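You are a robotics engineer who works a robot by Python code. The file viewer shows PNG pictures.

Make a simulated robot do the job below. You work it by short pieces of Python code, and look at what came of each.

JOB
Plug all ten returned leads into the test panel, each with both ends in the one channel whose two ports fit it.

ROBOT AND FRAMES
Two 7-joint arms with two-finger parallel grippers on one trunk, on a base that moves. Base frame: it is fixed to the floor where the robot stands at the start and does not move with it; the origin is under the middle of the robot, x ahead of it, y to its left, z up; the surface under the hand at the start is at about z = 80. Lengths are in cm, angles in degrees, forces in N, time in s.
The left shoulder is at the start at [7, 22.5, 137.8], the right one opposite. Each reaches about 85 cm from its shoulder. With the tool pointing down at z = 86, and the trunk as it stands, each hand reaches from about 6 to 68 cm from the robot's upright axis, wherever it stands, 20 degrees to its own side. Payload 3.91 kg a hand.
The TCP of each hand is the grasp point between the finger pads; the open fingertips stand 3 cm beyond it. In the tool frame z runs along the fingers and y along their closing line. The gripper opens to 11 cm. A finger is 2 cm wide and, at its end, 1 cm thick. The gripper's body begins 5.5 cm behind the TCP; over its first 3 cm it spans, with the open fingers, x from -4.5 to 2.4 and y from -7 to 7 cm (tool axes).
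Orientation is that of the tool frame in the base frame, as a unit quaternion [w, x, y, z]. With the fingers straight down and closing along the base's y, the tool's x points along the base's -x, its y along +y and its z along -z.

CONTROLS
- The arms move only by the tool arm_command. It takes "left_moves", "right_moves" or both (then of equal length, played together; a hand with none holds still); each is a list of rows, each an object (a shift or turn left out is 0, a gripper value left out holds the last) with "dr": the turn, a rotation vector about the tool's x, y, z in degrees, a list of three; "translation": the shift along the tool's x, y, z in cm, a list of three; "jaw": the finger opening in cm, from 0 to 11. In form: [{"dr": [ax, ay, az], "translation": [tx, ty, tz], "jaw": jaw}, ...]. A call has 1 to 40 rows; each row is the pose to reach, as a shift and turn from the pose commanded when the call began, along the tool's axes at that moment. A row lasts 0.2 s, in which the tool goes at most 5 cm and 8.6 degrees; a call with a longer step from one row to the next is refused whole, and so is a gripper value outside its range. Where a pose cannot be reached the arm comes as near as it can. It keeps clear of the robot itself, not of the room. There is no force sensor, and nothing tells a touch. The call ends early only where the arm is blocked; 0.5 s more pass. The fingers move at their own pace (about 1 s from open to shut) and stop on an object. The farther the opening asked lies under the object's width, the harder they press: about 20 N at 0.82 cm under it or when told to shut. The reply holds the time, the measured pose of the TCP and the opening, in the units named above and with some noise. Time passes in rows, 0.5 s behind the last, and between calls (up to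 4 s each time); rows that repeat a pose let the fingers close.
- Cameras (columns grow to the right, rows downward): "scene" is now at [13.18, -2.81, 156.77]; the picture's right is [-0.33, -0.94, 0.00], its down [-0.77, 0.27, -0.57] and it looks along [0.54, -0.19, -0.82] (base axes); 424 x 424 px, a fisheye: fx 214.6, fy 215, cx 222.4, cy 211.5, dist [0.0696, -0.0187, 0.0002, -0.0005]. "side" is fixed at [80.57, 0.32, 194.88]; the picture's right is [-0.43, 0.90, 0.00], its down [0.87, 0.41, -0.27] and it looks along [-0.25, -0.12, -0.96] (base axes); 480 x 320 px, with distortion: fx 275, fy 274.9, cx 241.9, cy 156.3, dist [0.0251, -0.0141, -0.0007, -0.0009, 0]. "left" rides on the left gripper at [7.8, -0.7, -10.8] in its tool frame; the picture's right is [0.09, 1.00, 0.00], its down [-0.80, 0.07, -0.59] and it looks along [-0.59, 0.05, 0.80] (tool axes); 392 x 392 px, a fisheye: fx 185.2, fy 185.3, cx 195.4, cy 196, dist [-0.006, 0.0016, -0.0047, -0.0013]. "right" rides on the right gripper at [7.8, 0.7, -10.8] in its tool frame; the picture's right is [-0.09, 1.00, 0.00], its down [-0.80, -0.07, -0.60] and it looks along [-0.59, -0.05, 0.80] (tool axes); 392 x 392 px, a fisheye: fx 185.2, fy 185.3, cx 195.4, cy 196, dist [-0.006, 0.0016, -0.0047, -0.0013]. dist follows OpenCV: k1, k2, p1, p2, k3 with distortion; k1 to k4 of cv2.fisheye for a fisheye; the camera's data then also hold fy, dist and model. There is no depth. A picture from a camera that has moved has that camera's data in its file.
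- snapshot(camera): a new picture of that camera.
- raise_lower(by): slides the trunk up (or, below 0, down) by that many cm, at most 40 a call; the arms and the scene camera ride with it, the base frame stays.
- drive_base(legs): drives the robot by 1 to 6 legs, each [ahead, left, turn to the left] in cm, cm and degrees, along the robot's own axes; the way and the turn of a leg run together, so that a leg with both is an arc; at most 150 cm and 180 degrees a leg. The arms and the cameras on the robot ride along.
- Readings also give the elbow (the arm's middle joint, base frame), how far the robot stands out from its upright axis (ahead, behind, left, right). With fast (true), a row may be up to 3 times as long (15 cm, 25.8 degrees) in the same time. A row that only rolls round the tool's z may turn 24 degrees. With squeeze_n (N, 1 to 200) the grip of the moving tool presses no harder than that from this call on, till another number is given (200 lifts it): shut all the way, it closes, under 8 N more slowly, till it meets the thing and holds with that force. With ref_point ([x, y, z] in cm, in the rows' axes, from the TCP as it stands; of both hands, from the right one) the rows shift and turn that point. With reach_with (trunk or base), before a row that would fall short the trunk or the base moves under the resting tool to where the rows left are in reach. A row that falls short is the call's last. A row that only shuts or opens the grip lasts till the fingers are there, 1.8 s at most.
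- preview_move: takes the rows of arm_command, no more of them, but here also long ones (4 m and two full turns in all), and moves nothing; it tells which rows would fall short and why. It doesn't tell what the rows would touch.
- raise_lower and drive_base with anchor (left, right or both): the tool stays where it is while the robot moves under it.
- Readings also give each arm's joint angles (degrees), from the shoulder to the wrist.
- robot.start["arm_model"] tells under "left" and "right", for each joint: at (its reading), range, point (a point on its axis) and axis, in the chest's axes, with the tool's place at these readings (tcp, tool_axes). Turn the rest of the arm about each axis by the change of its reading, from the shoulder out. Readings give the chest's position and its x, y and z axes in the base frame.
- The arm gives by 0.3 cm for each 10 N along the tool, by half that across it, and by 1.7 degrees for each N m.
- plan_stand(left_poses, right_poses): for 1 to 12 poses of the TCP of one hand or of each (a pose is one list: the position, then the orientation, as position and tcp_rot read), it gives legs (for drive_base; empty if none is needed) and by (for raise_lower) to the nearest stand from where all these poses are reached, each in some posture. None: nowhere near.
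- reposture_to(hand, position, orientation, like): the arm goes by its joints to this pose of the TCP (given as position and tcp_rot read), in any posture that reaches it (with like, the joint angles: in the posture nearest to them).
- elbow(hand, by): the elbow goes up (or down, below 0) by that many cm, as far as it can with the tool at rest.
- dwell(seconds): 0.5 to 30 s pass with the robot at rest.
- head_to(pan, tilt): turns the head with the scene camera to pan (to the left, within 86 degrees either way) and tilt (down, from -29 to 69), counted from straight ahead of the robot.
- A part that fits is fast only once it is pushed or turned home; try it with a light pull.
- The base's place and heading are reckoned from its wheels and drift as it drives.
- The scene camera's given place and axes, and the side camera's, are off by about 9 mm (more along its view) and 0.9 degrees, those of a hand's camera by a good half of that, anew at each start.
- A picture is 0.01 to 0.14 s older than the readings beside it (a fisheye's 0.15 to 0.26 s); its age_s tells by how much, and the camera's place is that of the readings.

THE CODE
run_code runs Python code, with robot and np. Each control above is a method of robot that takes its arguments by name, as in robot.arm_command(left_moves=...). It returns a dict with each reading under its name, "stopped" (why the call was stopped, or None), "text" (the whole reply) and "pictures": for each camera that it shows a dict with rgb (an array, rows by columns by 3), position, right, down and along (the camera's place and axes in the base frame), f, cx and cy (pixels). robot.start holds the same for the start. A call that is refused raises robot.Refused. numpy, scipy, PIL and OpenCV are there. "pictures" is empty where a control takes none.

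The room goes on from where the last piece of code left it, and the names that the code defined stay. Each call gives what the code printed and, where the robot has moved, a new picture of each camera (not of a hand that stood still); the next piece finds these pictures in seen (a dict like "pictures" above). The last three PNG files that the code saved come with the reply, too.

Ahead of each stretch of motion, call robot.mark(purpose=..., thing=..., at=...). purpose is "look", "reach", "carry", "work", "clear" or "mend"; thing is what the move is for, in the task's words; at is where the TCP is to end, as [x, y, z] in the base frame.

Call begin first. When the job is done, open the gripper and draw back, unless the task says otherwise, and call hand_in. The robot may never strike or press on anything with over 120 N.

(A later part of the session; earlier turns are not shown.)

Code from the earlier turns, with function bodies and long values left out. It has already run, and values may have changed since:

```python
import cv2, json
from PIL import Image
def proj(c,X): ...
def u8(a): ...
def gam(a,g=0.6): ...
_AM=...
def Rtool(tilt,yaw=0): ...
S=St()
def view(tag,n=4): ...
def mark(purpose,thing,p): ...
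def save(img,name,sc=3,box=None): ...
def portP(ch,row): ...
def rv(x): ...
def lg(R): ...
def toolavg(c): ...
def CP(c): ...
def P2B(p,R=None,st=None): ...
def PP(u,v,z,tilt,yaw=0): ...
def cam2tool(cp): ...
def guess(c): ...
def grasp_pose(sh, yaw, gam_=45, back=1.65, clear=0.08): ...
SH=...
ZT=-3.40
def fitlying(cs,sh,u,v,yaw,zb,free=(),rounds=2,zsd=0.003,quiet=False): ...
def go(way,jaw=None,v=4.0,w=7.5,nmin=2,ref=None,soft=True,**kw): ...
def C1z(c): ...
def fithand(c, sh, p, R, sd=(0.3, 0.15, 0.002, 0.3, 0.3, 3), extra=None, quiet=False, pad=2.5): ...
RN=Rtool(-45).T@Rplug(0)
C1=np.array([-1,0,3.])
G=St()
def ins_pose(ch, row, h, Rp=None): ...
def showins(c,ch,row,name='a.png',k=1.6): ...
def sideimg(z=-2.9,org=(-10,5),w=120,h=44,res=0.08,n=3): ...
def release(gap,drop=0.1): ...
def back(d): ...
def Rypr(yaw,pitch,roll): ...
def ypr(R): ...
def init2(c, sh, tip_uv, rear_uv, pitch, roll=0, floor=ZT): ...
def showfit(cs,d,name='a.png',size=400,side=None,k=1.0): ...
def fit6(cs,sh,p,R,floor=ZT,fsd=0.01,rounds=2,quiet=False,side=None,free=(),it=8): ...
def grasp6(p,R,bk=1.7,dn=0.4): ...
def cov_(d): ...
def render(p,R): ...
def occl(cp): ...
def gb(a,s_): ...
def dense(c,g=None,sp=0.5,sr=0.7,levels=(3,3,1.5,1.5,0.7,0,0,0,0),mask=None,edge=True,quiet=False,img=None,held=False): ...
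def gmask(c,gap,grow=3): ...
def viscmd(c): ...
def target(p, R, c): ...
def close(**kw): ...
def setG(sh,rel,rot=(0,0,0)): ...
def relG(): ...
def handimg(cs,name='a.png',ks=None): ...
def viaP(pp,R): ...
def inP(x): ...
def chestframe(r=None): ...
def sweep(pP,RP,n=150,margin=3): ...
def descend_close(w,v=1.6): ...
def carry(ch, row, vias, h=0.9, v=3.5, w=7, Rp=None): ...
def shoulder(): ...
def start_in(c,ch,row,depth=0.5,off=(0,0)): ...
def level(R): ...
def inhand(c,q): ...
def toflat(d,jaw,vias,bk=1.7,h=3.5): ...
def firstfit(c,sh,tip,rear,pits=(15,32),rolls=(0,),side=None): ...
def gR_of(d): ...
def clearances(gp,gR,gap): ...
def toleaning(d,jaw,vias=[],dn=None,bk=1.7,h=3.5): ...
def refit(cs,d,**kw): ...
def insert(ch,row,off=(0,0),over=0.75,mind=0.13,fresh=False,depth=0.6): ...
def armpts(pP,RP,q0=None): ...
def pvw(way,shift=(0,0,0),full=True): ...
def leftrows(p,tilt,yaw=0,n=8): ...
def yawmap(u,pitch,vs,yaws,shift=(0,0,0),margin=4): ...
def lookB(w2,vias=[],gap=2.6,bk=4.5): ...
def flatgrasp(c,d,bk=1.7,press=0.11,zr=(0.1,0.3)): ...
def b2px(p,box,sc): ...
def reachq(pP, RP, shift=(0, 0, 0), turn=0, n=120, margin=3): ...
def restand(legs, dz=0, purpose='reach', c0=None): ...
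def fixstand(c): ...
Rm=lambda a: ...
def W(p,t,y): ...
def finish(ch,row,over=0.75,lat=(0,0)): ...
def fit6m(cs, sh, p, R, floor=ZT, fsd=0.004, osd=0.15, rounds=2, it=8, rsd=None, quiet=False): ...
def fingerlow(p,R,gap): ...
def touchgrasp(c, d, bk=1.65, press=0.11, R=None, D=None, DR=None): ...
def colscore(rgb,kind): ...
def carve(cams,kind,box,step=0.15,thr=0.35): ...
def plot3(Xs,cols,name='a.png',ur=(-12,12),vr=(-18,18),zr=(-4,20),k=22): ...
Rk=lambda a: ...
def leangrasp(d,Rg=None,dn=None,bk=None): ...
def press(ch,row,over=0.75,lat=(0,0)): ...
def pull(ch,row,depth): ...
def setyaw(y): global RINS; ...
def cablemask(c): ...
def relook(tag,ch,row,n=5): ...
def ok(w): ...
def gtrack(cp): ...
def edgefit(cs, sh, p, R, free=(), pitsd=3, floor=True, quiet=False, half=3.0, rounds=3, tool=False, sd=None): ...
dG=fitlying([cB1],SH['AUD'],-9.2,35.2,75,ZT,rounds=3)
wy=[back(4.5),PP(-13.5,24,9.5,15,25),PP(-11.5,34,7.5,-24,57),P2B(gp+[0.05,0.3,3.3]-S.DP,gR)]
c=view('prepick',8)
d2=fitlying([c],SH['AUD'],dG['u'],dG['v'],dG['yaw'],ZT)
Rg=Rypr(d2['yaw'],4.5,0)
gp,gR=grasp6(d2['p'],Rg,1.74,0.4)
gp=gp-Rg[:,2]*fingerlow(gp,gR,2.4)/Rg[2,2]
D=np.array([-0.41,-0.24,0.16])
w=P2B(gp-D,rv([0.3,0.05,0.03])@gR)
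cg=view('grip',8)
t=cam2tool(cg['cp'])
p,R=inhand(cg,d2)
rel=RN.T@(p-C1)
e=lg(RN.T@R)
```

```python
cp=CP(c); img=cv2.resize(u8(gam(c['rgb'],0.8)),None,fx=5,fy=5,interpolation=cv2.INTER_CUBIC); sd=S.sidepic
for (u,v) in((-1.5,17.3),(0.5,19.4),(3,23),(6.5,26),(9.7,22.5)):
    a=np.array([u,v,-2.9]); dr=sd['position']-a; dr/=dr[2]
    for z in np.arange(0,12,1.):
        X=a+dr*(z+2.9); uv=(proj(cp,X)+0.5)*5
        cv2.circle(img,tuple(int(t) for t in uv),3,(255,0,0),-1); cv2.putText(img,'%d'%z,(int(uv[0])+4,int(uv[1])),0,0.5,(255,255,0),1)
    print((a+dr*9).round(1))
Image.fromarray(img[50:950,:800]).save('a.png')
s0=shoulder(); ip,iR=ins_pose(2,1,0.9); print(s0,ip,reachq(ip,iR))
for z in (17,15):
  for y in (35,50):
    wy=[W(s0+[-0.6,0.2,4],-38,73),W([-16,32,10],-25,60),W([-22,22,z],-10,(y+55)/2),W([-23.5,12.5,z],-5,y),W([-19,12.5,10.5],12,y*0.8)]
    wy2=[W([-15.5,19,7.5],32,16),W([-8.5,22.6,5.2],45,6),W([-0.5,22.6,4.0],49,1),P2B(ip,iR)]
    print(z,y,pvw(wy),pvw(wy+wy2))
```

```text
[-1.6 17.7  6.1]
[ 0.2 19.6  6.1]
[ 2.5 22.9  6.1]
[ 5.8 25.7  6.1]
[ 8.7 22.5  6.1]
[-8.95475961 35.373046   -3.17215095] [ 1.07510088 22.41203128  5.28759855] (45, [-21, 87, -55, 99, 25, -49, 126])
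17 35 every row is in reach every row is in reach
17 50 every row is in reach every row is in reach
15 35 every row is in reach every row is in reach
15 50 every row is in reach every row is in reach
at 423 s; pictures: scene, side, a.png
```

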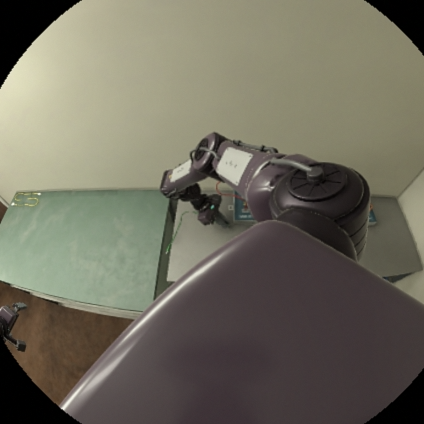

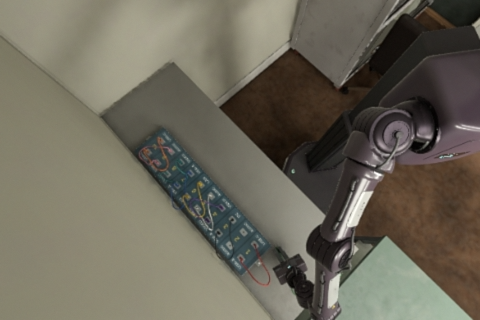

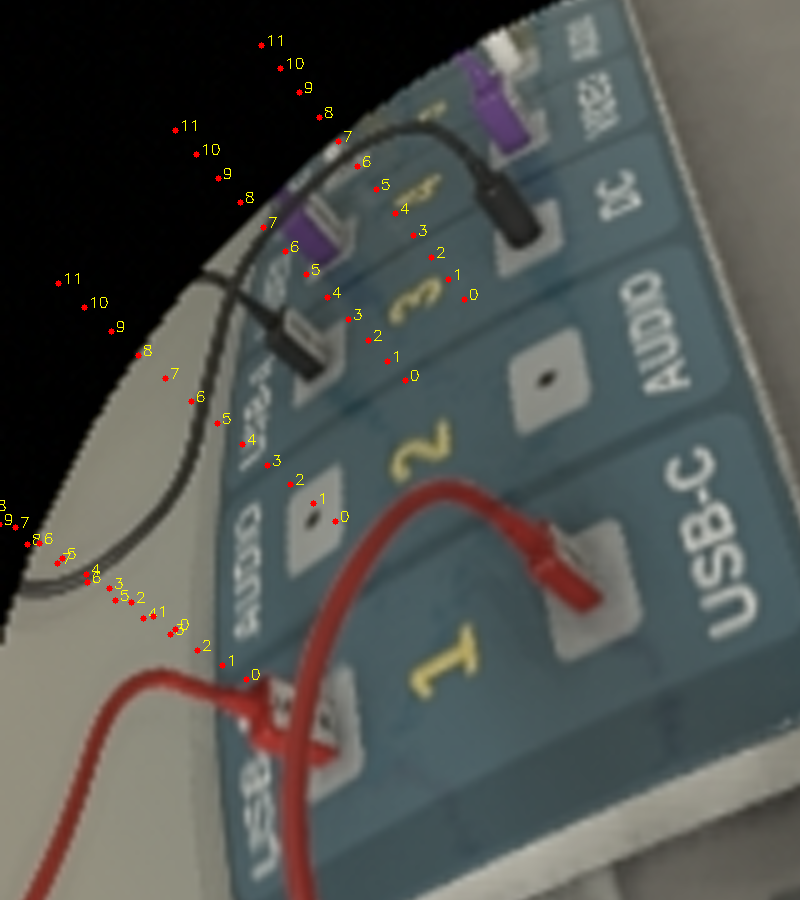

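```python
wy=[W(s0+[-0.6,0.2,4],-38,73),W([-16,32,10],-25,60),W([-22,22,17],-10,47),W([-23.5,12.5,17],-5,38),W([-19.5,12.5,10.5],12,30)]
mark('carry',S.thing,P2B(ip)); go(wy,ref=G.p,v=3.0,w=7)
Image.fromarray(u8(np.asarray(sideimg(org=(-10,30),w=66,h=44,res=0.055,n=1)))).save('a.png')
```

```text
t 427.7 rows 20 tcp [57.37 19.17 97.94] meas-cmd [ 0.06 -0.41 -0.16] [-0.1  -0.14 -0.05] gap 0.75 q [51.8, 137.6, -126.8, 130.0, -10.3, -9.9, 89.7] chest 138.08
at 428 s; pictures: scene, right, side, a.png
```

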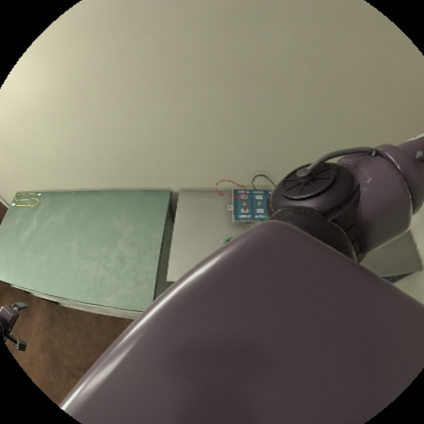

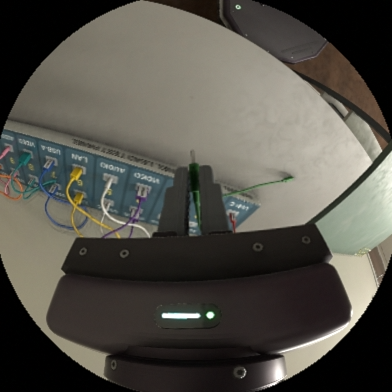

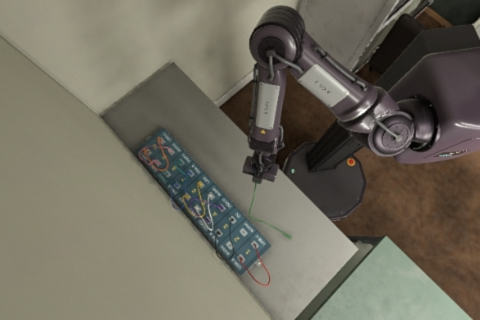

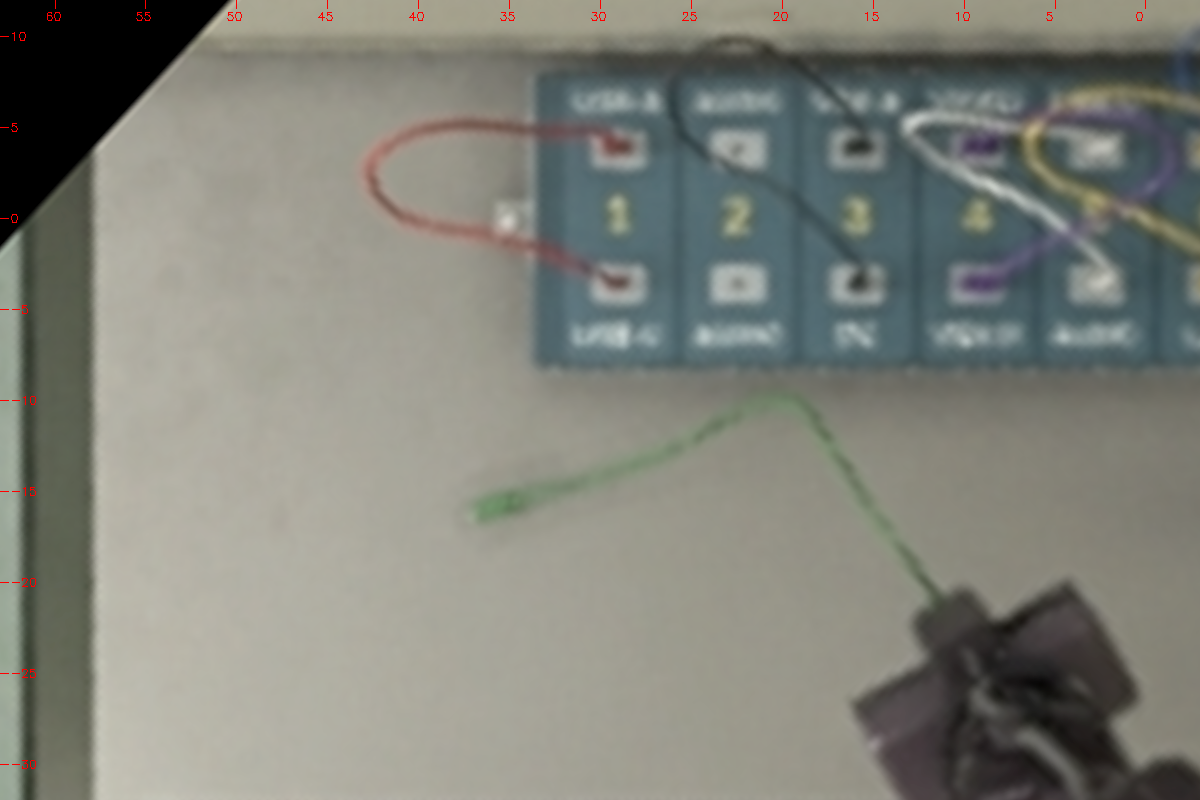

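```python
wy=[W([-23,5,13],5,30),W([-24.5,0.5,12.5],5,30),W([-21.5,8,10],16,30),W([-17.5,17,7.5],30,24)]
print(pvw(wy+[W([-9,22.4,4.8],45,10),W([-1,22.5,3.2],49,1),P2B(ip,iR)]))
mark('carry',S.thing,P2B(ip)); go(wy,ref=G.p,v=3.0,w=7)
Image.fromarray(u8(np.asarray(sideimg(org=(-10,30),w=66,h=44,res=0.055,n=1)))).save('a.png')
```

```text
every row is in reach
t 435.7 rows 13 tcp [58.05 23.24 94.83] meas-cmd [-0.15 -0.34 -0.04] [-0.21 -0.11  0.09] gap 0.75 q [36.0, 109.0, -139.9, 126.8, 45.2, -24.5, 90.0] chest 137.74
at 436 s; pictures: scene, right, side, a.png
```

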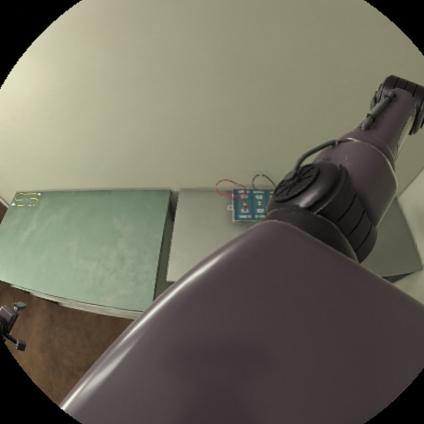

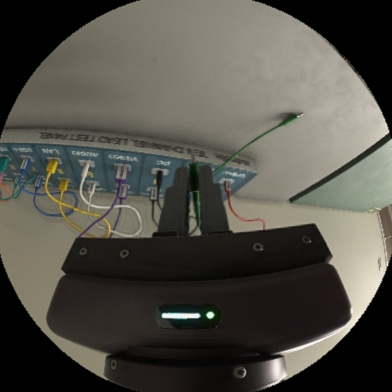

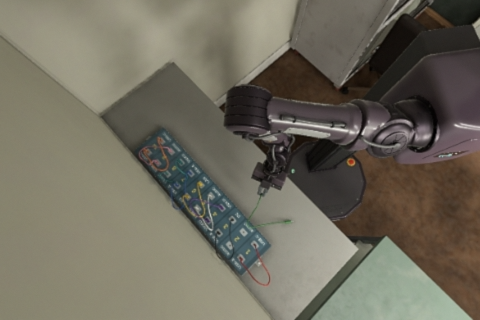

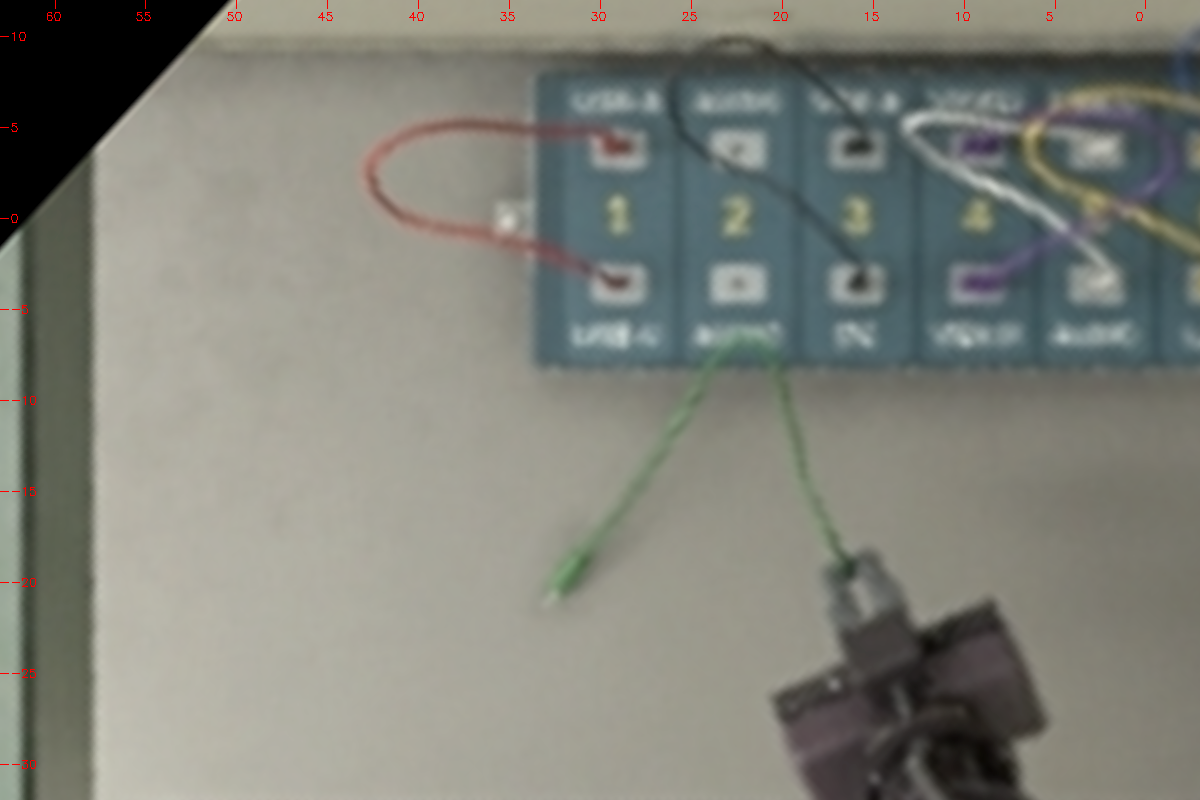

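```python
c=carry(2,1,[([-9,22.0,4.8],Rtool(45,12)),([-1,22.5,3.2],Rtool(49.4,2))],h=0.9,v=3.0); showins(c,2,1)
Image.fromarray(u8(np.asarray(sideimg(org=(-10,30),w=66,h=44,res=0.055,n=1)))).save('c.png'); save(gam(c['rgb'],0.8),'b.png',2)
```

```text
t 438.3 rows 10 tcp [78.51 29.38 88.51] meas-cmd [ 0.04 -0.36 -0.16] [-0.25 -0.01  0.33] gap 0.75 q [44.1, 86.9, -122.9, 98.4, 24.8, -49.7, 130.0] chest 137.93
t 438.9 meas-cmd [ 0.02 -0.38 -0.16] [-0.3  -0.02  0.18] gap 0.75 [44.1, 86.9, -122.9, 98.4, 24.9, -49.7, 130.0]
preins px 30957 edge 1 rms 5.5 last 0.005 sd 0.007 0.03 tool [ 1.04 22.42  5.23] vis-read [-0.5   0.08  0.21] [-0.21 -0.03 -0.15] vis-cmd [-0.46 -0.34  0.14] [-0.55 -0.11  0.03]
  tip-port [-0.051 -0.006  0.835] turn [-0.25  0.14  0.18]
at 443 s; pictures: scene, right, side, a.png, c.png, b.png
```

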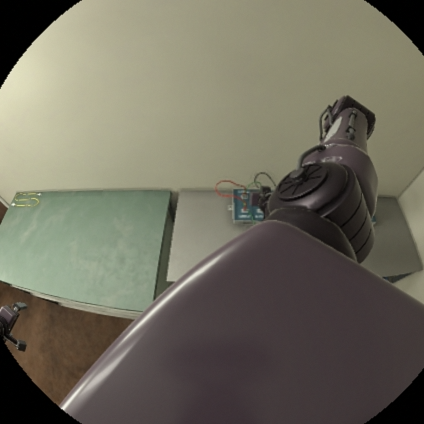

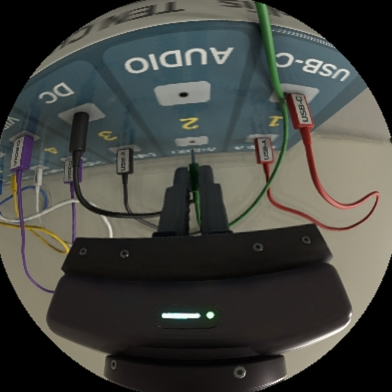

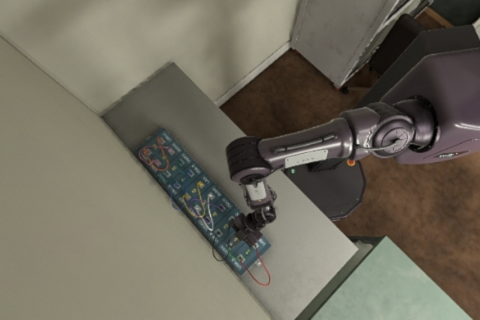

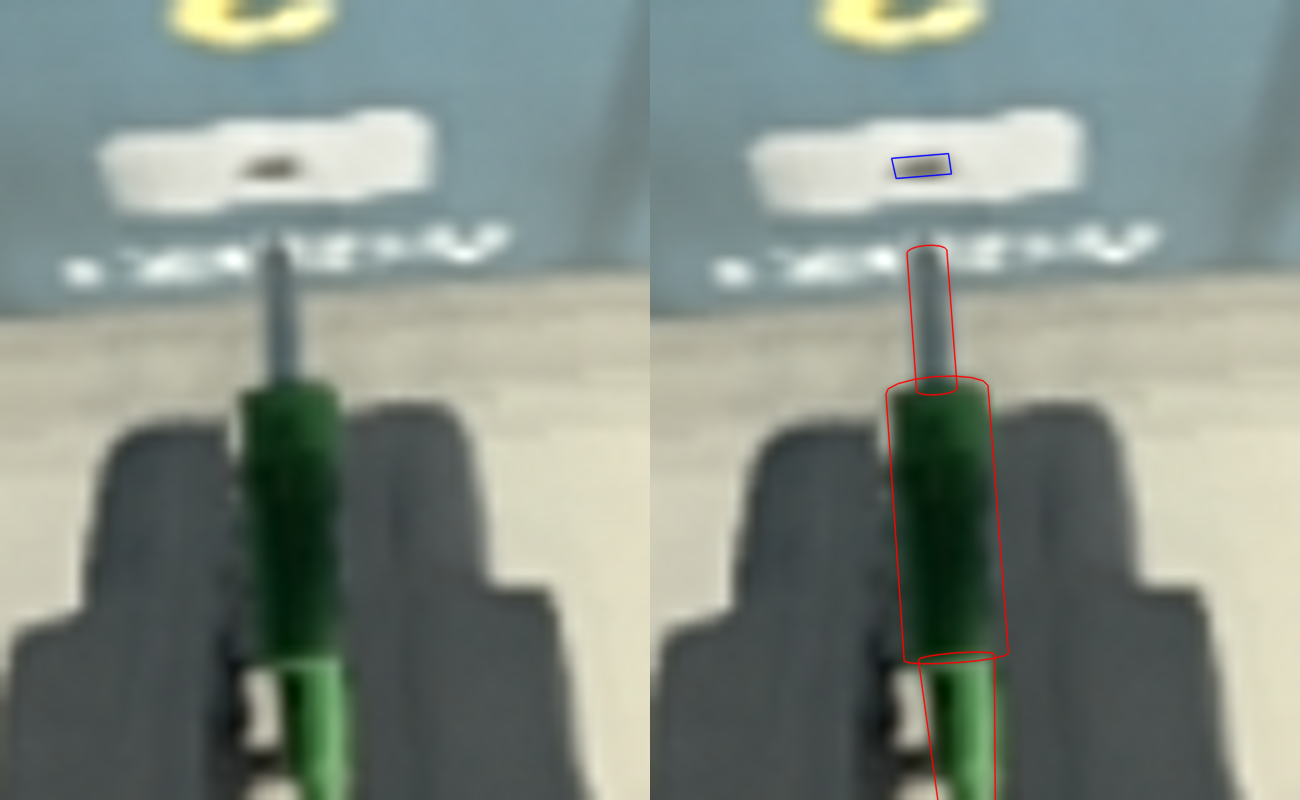

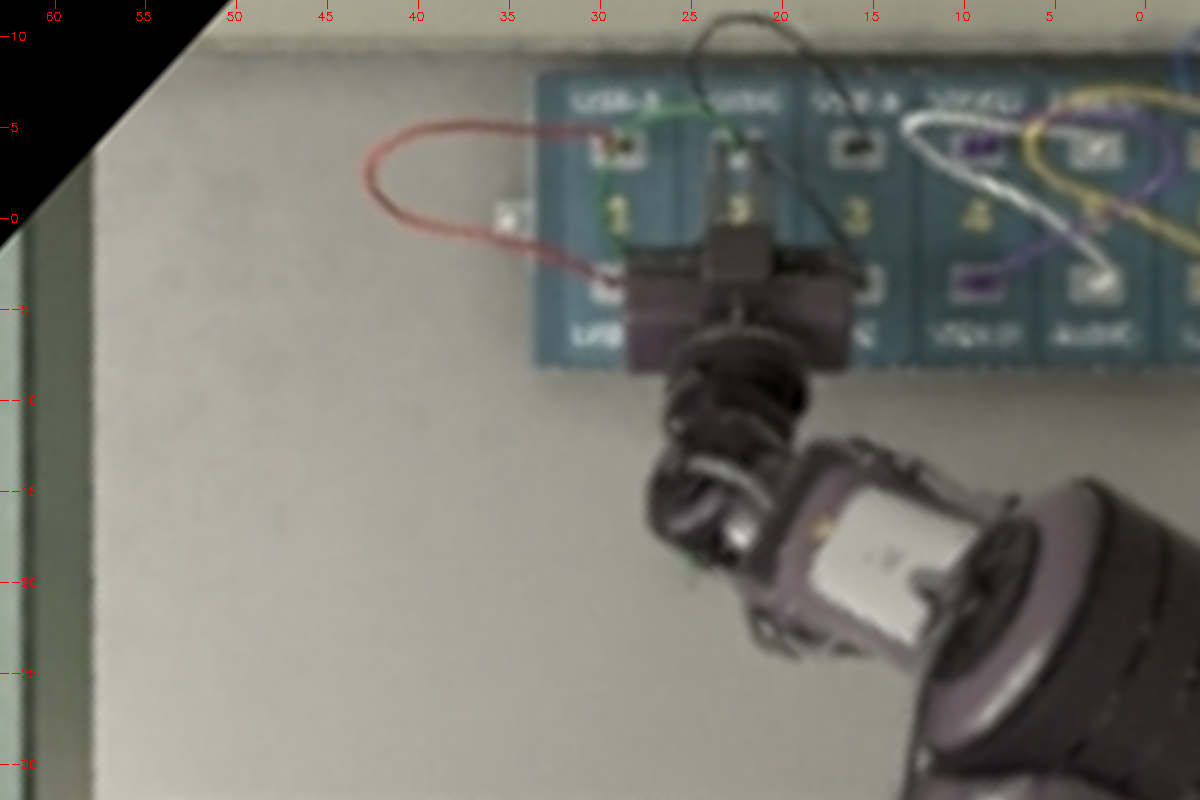

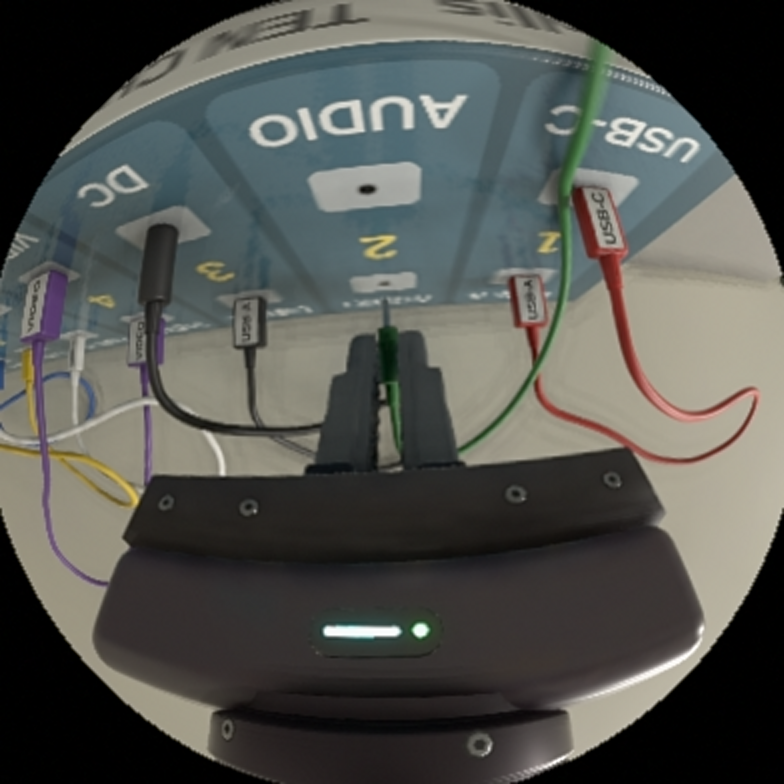

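```python
print(insert(2,1,mind=0.1))
Image.fromarray(u8(np.asarray(sideimg(org=(-10,30),w=66,h=44,res=0.055,n=1)))).save('c.png')
```

```text
t 444.5 rows 6 tcp [78.35 29.47 87.27] meas-cmd [-0.16 -0.28  0.04] [-0.09 -0.46 -0.12] gap 0.75 q [42.7, 83.7, -123.3, 95.4, 25.7, -50.6, 132.4] chest 137.93
in px 29643 edge 0 rms 5.3 last 0.008 sd 0.006 0.03 tool [ 1.05 22.43  3.89] vis-read [-0.42 -0.04  0.24] [-0.25 -0.1  -0.15] vis-cmd [-0.49 -0.35  0.24] [-0.39 -0.56 -0.33]
  tip-port [ 0.008  0.012 -0.477] turn [ 0.16 -0.46 -0.35]
t 448.2 rows 6 tcp [78.52 29.38 86.34] meas-cmd [-0.07 -0.37  0.49] [-0.3  -1.2  -0.21] gap 0.75 q [41.8, 81.8, -123.0, 93.1, 25.0, -50.4, 134.1] chest 138.01
home px 27259 edge 0 rms 4.8 last 0.011 sd 0.007 0.04 tool [ 1.05 22.44  3.06] vis-read [-0.46  0.    0.33] [-0.22 -0.14 -0.11] vis-cmd [-0.56 -0.33  0.79] [-0.55 -1.43 -0.34]
  tip-port [ 0.025  0.016 -1.299] turn [ 0.01 -0.62 -0.37]
by the readings 1.26
t 451.1 rows 3 tcp [78.57 29.39 86.39] meas-cmd [ 0.06 -0.36 -0.35] [-0.3   0.38 -0.02] gap 0.75 q [42.0, 82.9, -122.6, 94.4, 24.1, -50.0, 133.7] chest 138.0
pull px 28497 edge 0 rms 4.7 last 0.008 sd 0.006 0.04 tool [ 1.11 22.45  3.11] vis-read [-0.52  0.    0.27] [-0.26 -0.15 -0.24] vis-cmd [-0.42 -0.33 -0.05] [-0.65  0.25 -0.3 ]
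  tip-port [ 0.009  0.014 -1.292] turn [-0.1   0.36 -0.33]
depth 1.260 -> 1.292
True
at 454 s; pictures: scene, right, side, a.png, c.png
```

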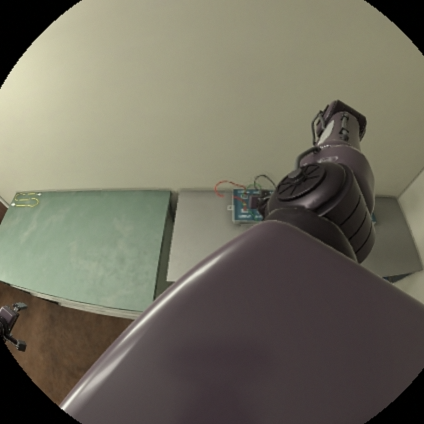

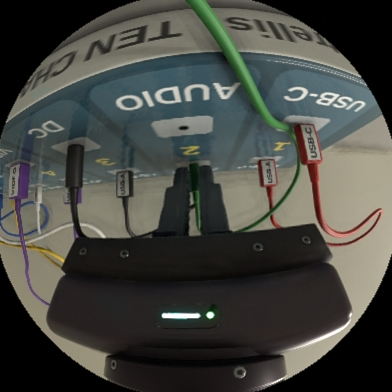

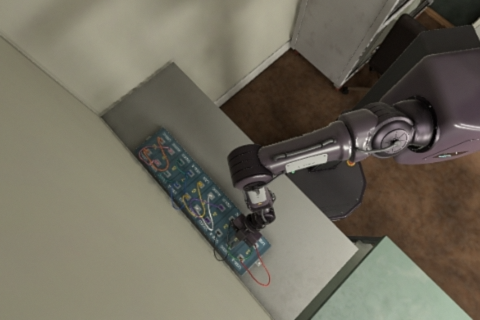

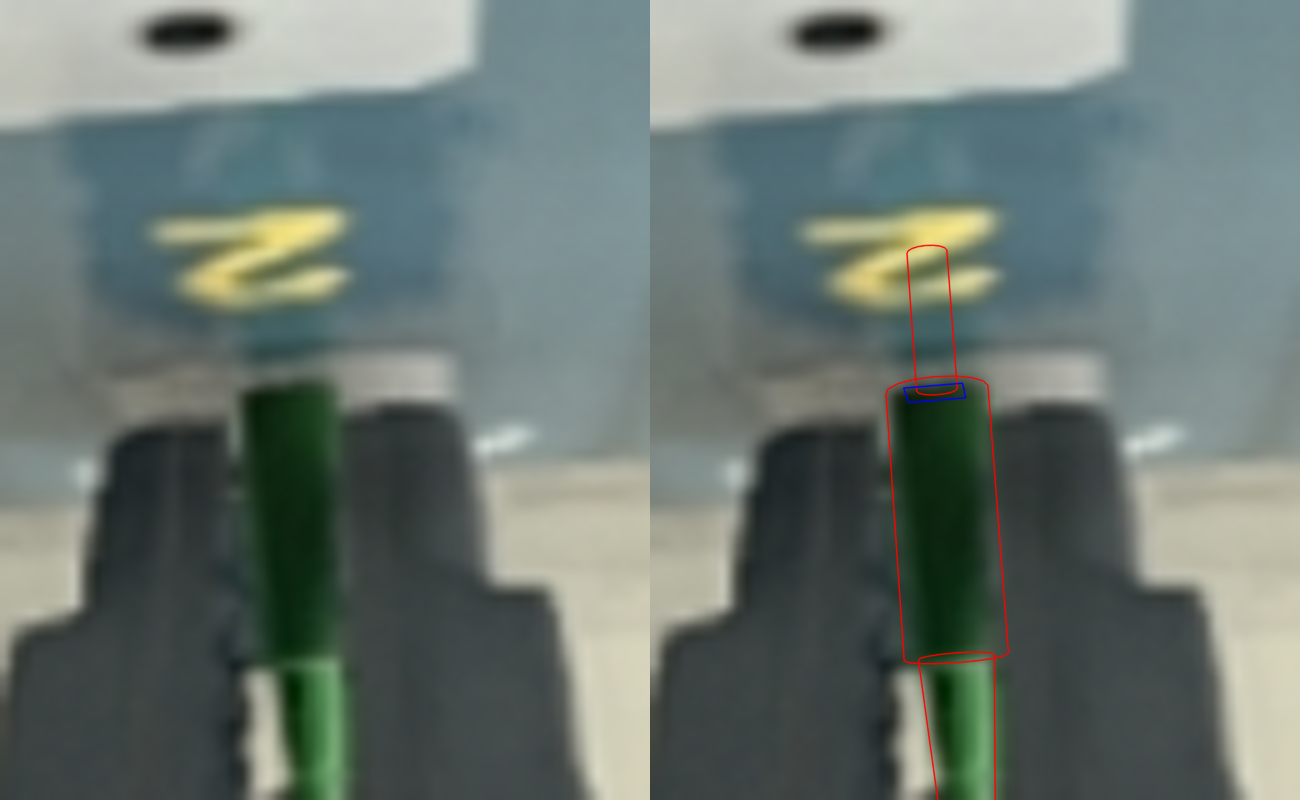

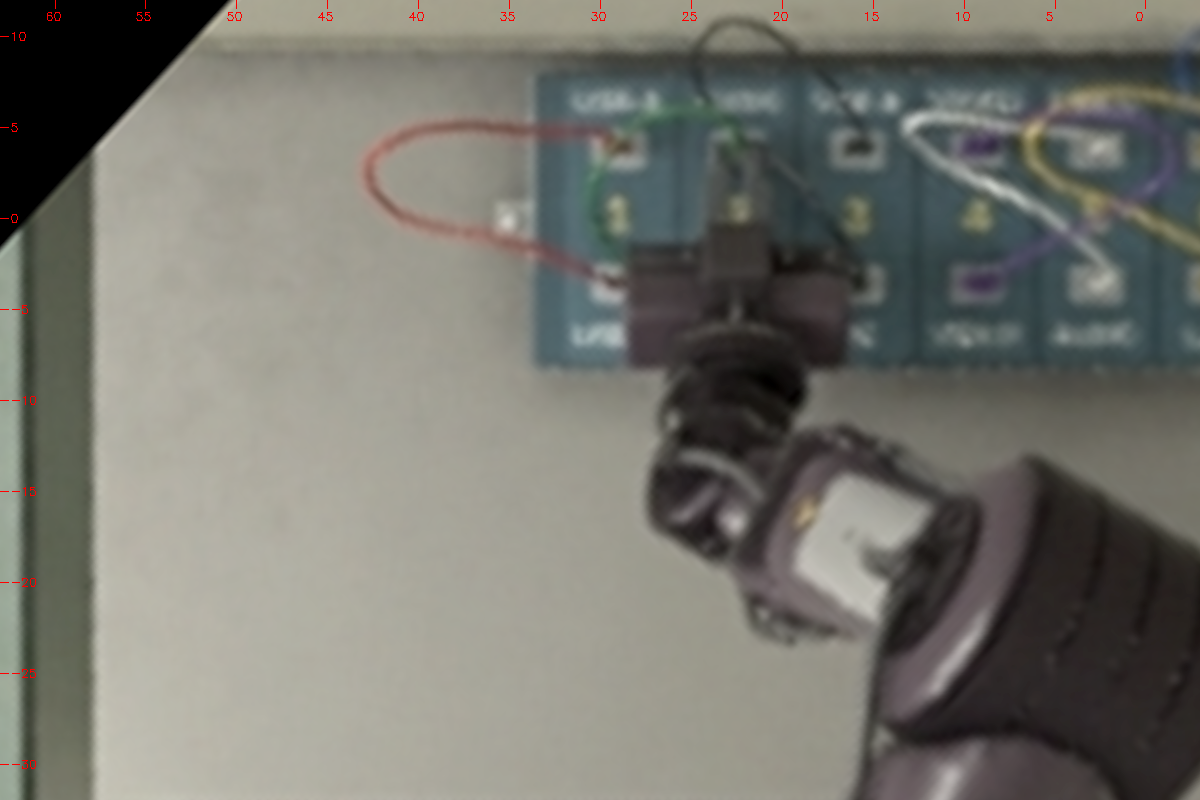

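```python
w2=PP(-13.5,21.5,9,6,12); print(pvw([back(4.5),w2]))
release(2.4); S.thing='green lead, second audio plug'; mark('reach',S.thing,w2[0])
go([back(4.5),PP(-7.5,22,9,32,4),w2]); cB1=view('B',2); dense(cB1,guess(cB1),sr=1.5)
save(gam(cB1['rgb'],0.8),'b.png',3); Image.fromarray(u8(np.asarray(sideimg(org=(-10,30),w=66,h=44,res=0.055,n=1)))).save('c.png')
```

```text
every row is in reach
t 459.9 rows 2 tcp [78.62 29.47 86.63] meas-cmd [ 0.11 -0.29 -0.01] [-0.36 -0.15 -0.22] gap 2.35 q [42.0, 82.7, -122.5, 94.2, 24.3, -50.3, 133.7] chest 137.97
t 462.3 rows 10 tcp [63.48 28.23 92.44] meas-cmd [ 0.01 -0.35 -0.14] [-0.17 -0.03  0.01] gap 2.35 q [45.8, 109.3, -107.1, 119.9, -25.8, -17.0, 134.0] chest 137.96
B px 7183 edge 0 rms 5.1 last 0.003 sd 0.031 0.08 tool [-13.92  21.28   9.22] vis-read [-0.47  0.17  0.38] [-0.09  0.08  0.02] vis-cmd [-0.42 -0.22  0.22] [-0.36 -0.01 -0.04]
at 466 s; pictures: scene, right, side, b.png, c.png
```

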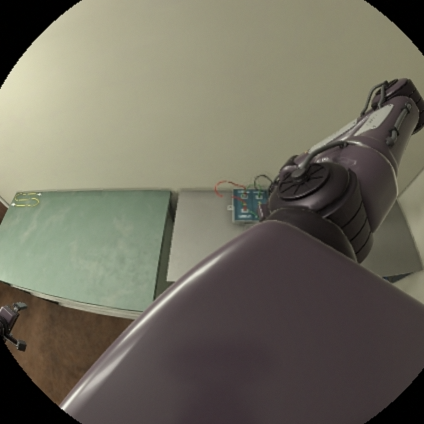

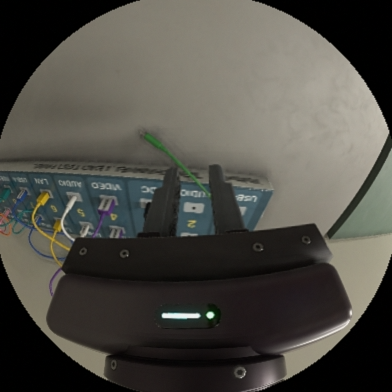

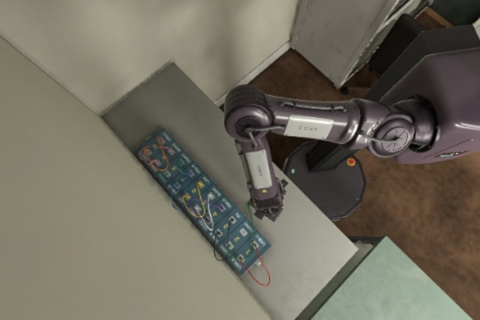

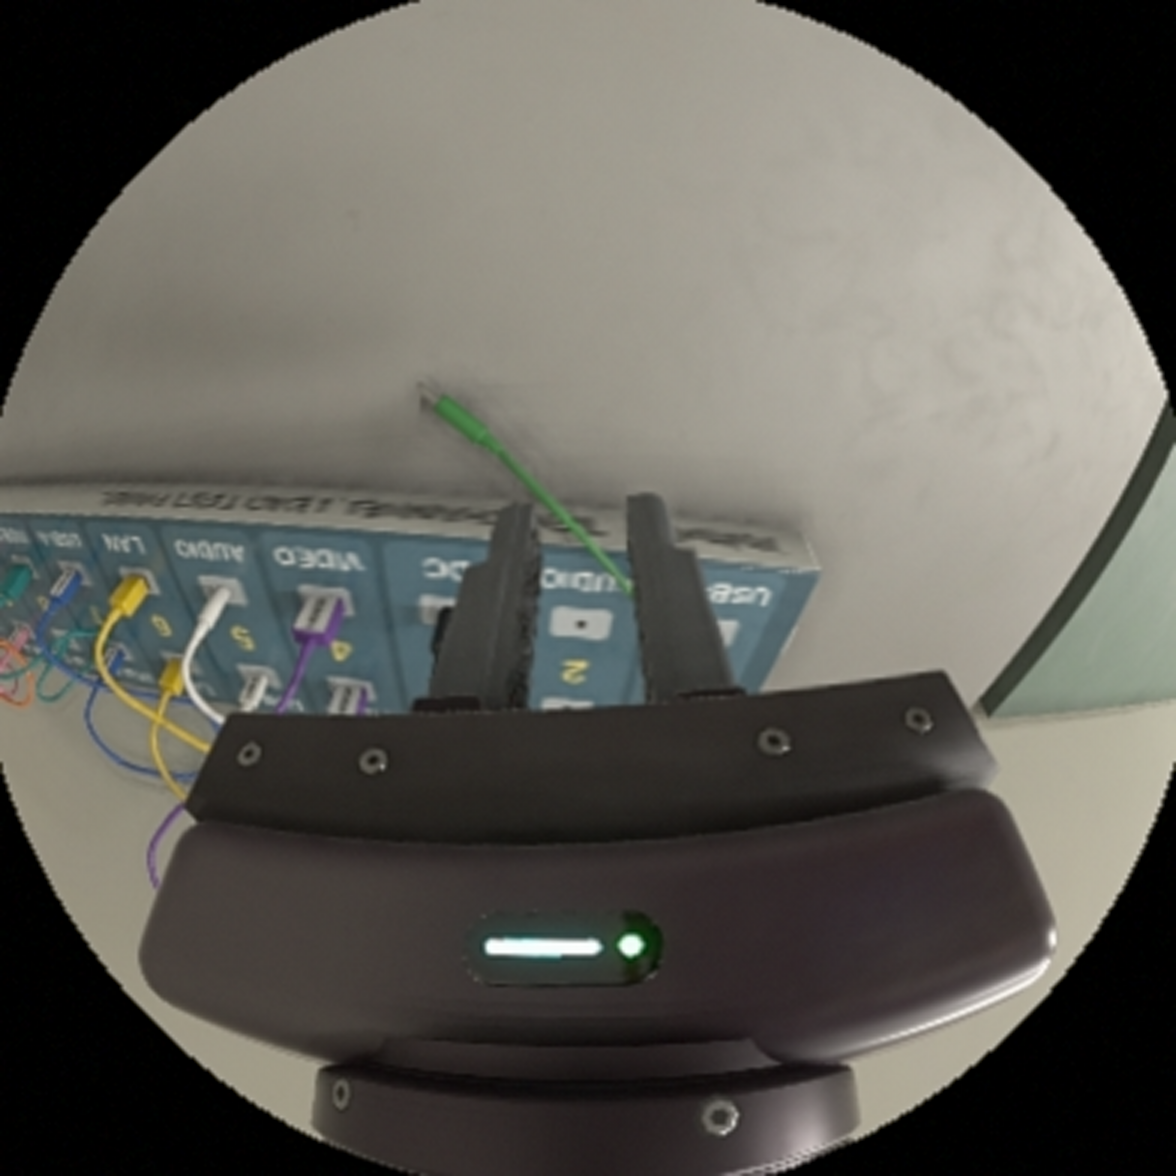

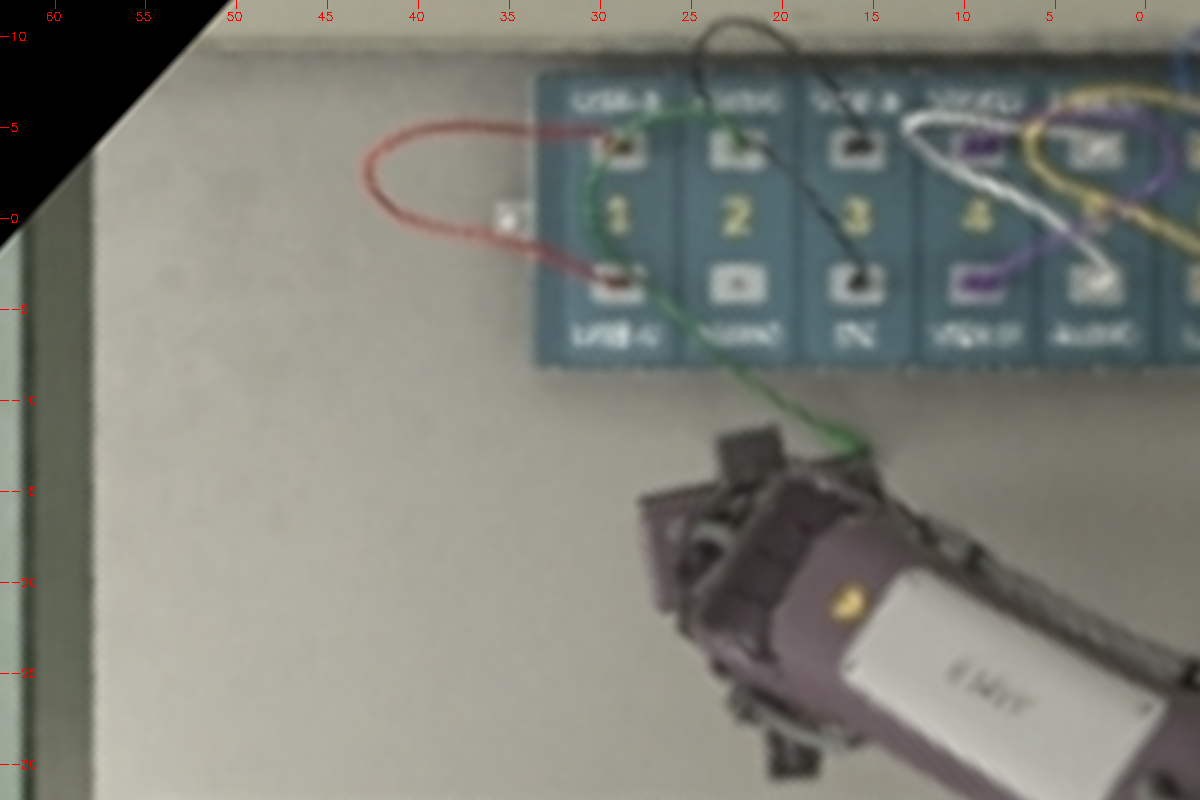

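```python
def gcent(rgb,box):
    im=rgb[box[1]:box[3],box[0]:box[2]].astype(float); g=np.clip(im[...,1]-0.5*(im[...,0]+im[...,2])-15,0,None); yy,xx=np.mgrid[box[1]:box[3],box[0]:box[2]]
    return np.round([(g*xx).sum()/g.sum(),(g*yy).sum()/g.sum()],2)
print(gcent(cB1['rgb'],(100,100,165,160)))
for k in range(8):
    r=robot.snapshot(camera='right'); print(r['text'][:40].replace('\n',' '),gcent(r['pictures']['right']['rgb'],(100,100,165,160)))
save(gam(r['pictures']['right']['rgb'],0.8),'b.png',3)
```

```text
[154.77 140.48]
taken [154.2  142.35]
taken [154.29 142.57]
taken [154.1  142.49]
taken [154.25 142.19]
taken [154.26 142.38]
taken [154.3 142.1]
taken [154.37 141.9 ]
taken [154.21 141.57]
at 471 s; pictures: b.png
```

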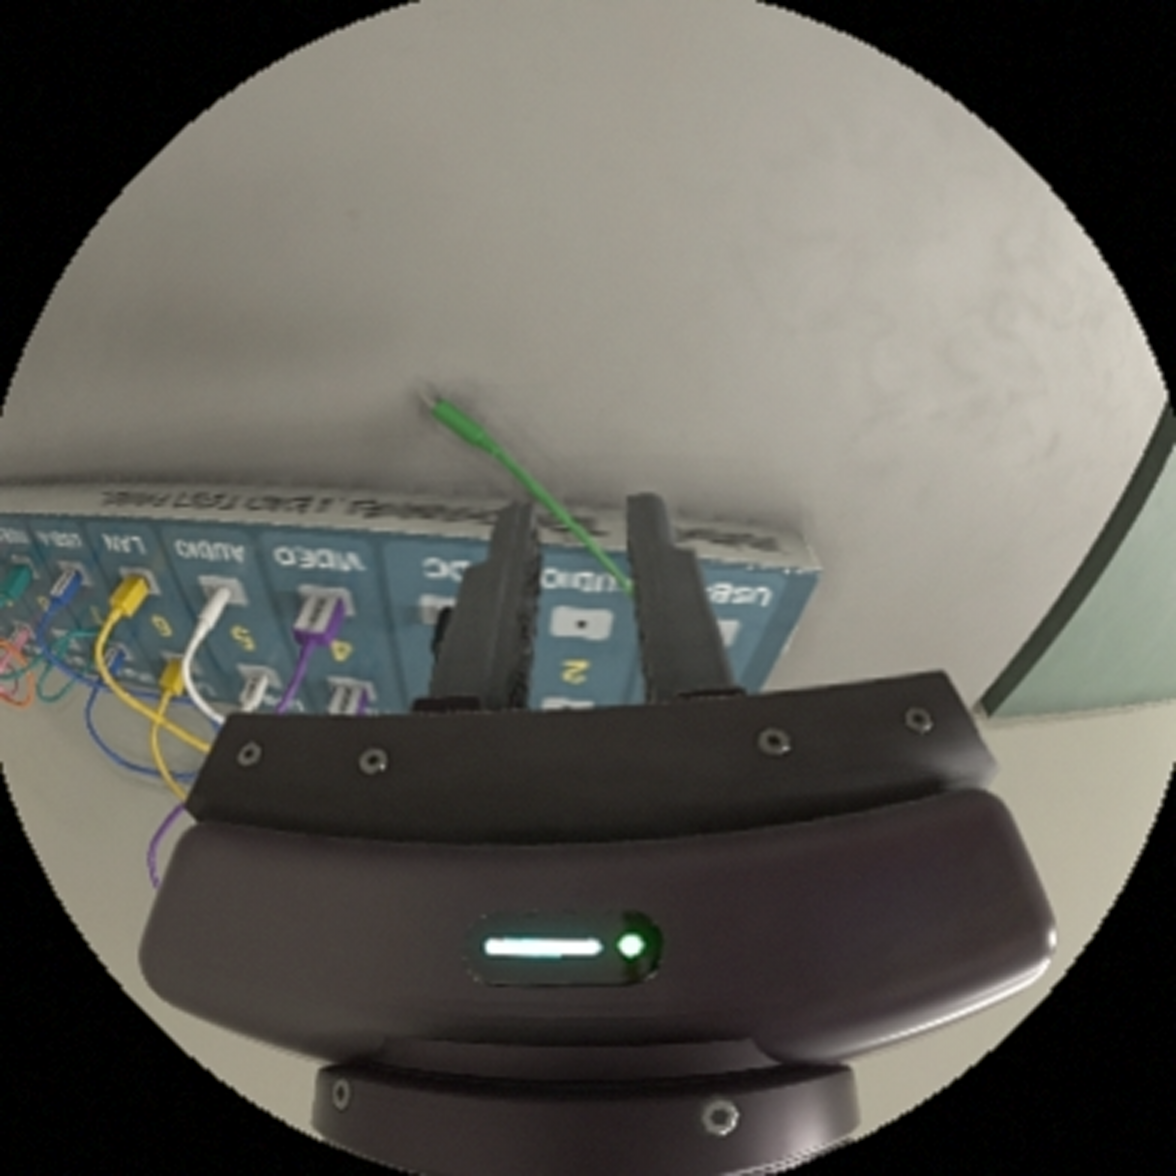

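```python
cB2=view('B',1); cB2['cp']=cB1['cp']
ds=[]
for pit in (15,21,27):
    p,R,k=init2(cB2,SH['AUD'],(420/3-.33,388/3-.33),(485/3-.33,440/3-.33),pit,0); ds.append(fit6([cB2],SH['AUD'],p,R,fsd=0.004))
d=ds[1]; showfit([cB2],d,size=500)
def plugclear(gp,gR):
    out=[]
    for (ch,row) in((1,0),(3,0),(4,0)):
        X=portP(ch,row)+np.outer(np.linspace(0,4.4,12),[0,0,1]); t=(X-gp)@gR
        dd=np.linalg.norm(np.maximum(np.maximum(np.array([-4.5,-7,-20])-t,t-np.array([2.4,7,-5.5])),0),axis=1); out.append((ch,round(dd[:7].min(),1),round(dd.min(),1)))
    return out
for pit in (18,21,24):
    R=Rypr(ypr(d['R'])[0],pit,0); gp,gR=grasp6(d['p'],R,1.7,0.62); clearances(gp,gR,2.6); print(plugclear(gp,gR),reachq(gp,gR))
```

```text
shoulder [-12.967  15.286  -2.933] ypr [58.8 13.6  0.1] lowest -0.000 rms 0.295 sd [0.02 0.02 0.03 0.1  1.48 0.7 ] 1 {}
shoulder [-12.965  15.274  -2.966] ypr [57.8 12.  -0.9] lowest -0.000 rms 0.290 sd [0.02 0.02 0.03 0.1  1.37 0.68] 1 {}
shoulder [-13.054  15.551  -2.418] ypr [79.6 42.7  8.6] lowest -0.000 rms 0.311 sd [0.02 0.02 0.01 0.1  0.99 0.55] 1 {}
fingers over bench 0.37 body lowest 3.0 over panel 3.0 wrist [-7. 25. 17.]
[(1, np.float64(7.1), np.float64(6.2)), (3, np.float64(2.0), np.float64(0.6)), (4, np.float64(5.9), np.float64(4.9))] (29, [56, 77, -118, 83, -55, 1, 96])
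fingers over bench 0.46 body lowest 3.4 over panel 3.4 wrist [-8. 24. 18.]
[(1, np.float64(7.7), np.float64(6.9)), (3, np.float64(2.2), np.float64(0.6)), (4, np.float64(5.8), np.float64(4.8))] (31, [54, 80, -116, 86, -52, 0, 95])
fingers over bench 0.56 body lowest 3.8 over panel 3.8 wrist [-8. 23. 18.]
[(1, np.float64(8.3), np.float64(7.6)), (3, np.float64(2.3), np.float64(0.7)), (4, np.float64(5.8), np.float64(4.6))] (35, [50, 83, -112, 89, -49, -2, 94])
at 476 s; pictures: a.png
```

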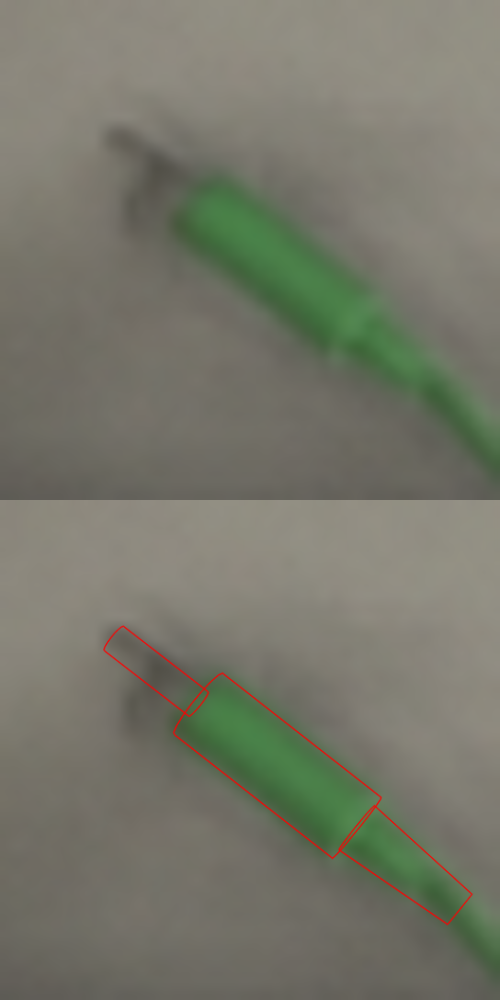

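```python
d=dict(ds[0]); d['R']=Rypr(58.5,16,0); S.DP=np.array([-0.42,-0.2,0.13])
c=toleaning(d,2.5,dn=0.55,bk=1.7,h=3.3)
d1=fit6([c],SH['AUD'],d['p'],d['R'],fsd=0.004); d=fit6m([c,cB2],SH['AUD'],d['p'],d['R']); showfit([c,cB2],d,size=500); save(gam(c['rgb'],0.8),'b.png',3)
Image.fromarray(u8(np.asarray(sideimg(org=(-10,22),w=40,h=30,res=0.04,n=1)))).save('c.png')
```

```text
fingers over bench 0.41 body lowest 2.7 over panel 2.7 wrist [-7. 25. 17.]
t 478.3 rows 11 tcp [65.17 23.4  86.67] meas-cmd [ 0.02 -0.39 -0.07] [-0.21  0.02  0.03] gap 2.45 q [43.0, 82.5, -98.6, 87.7, -63.5, -2.5, 93.1] chest 137.96
prepick px 12071 edge 17 rms 4.2 last 0.0 sd 0.014 0.03 tool [-12.19  16.53   3.31] vis-read [-0.4   0.15  0.2 ] [-0.1   0.01  0.07] vis-cmd [-0.4  -0.2   0.15] [-0.36 -0.07  0.12]
shoulder [-13.059  15.308  -2.941] ypr [60.6 13.2  0.6] lowest -0.000 rms 0.392 sd [0.01 0.02 0.06 0.1  2.77 0.2 ] 1 {}
shoulder [-13.058  15.328  -2.872] ypr [60.5 16.6  0.6] rms 0.2206 sd [0.01 0.01 0.02 0.1  0.74 0.2 ] offs [[0.09, -0.03, -0.03]]
at 484 s; pictures: scene, right, side, a.png, b.png, c.png
```

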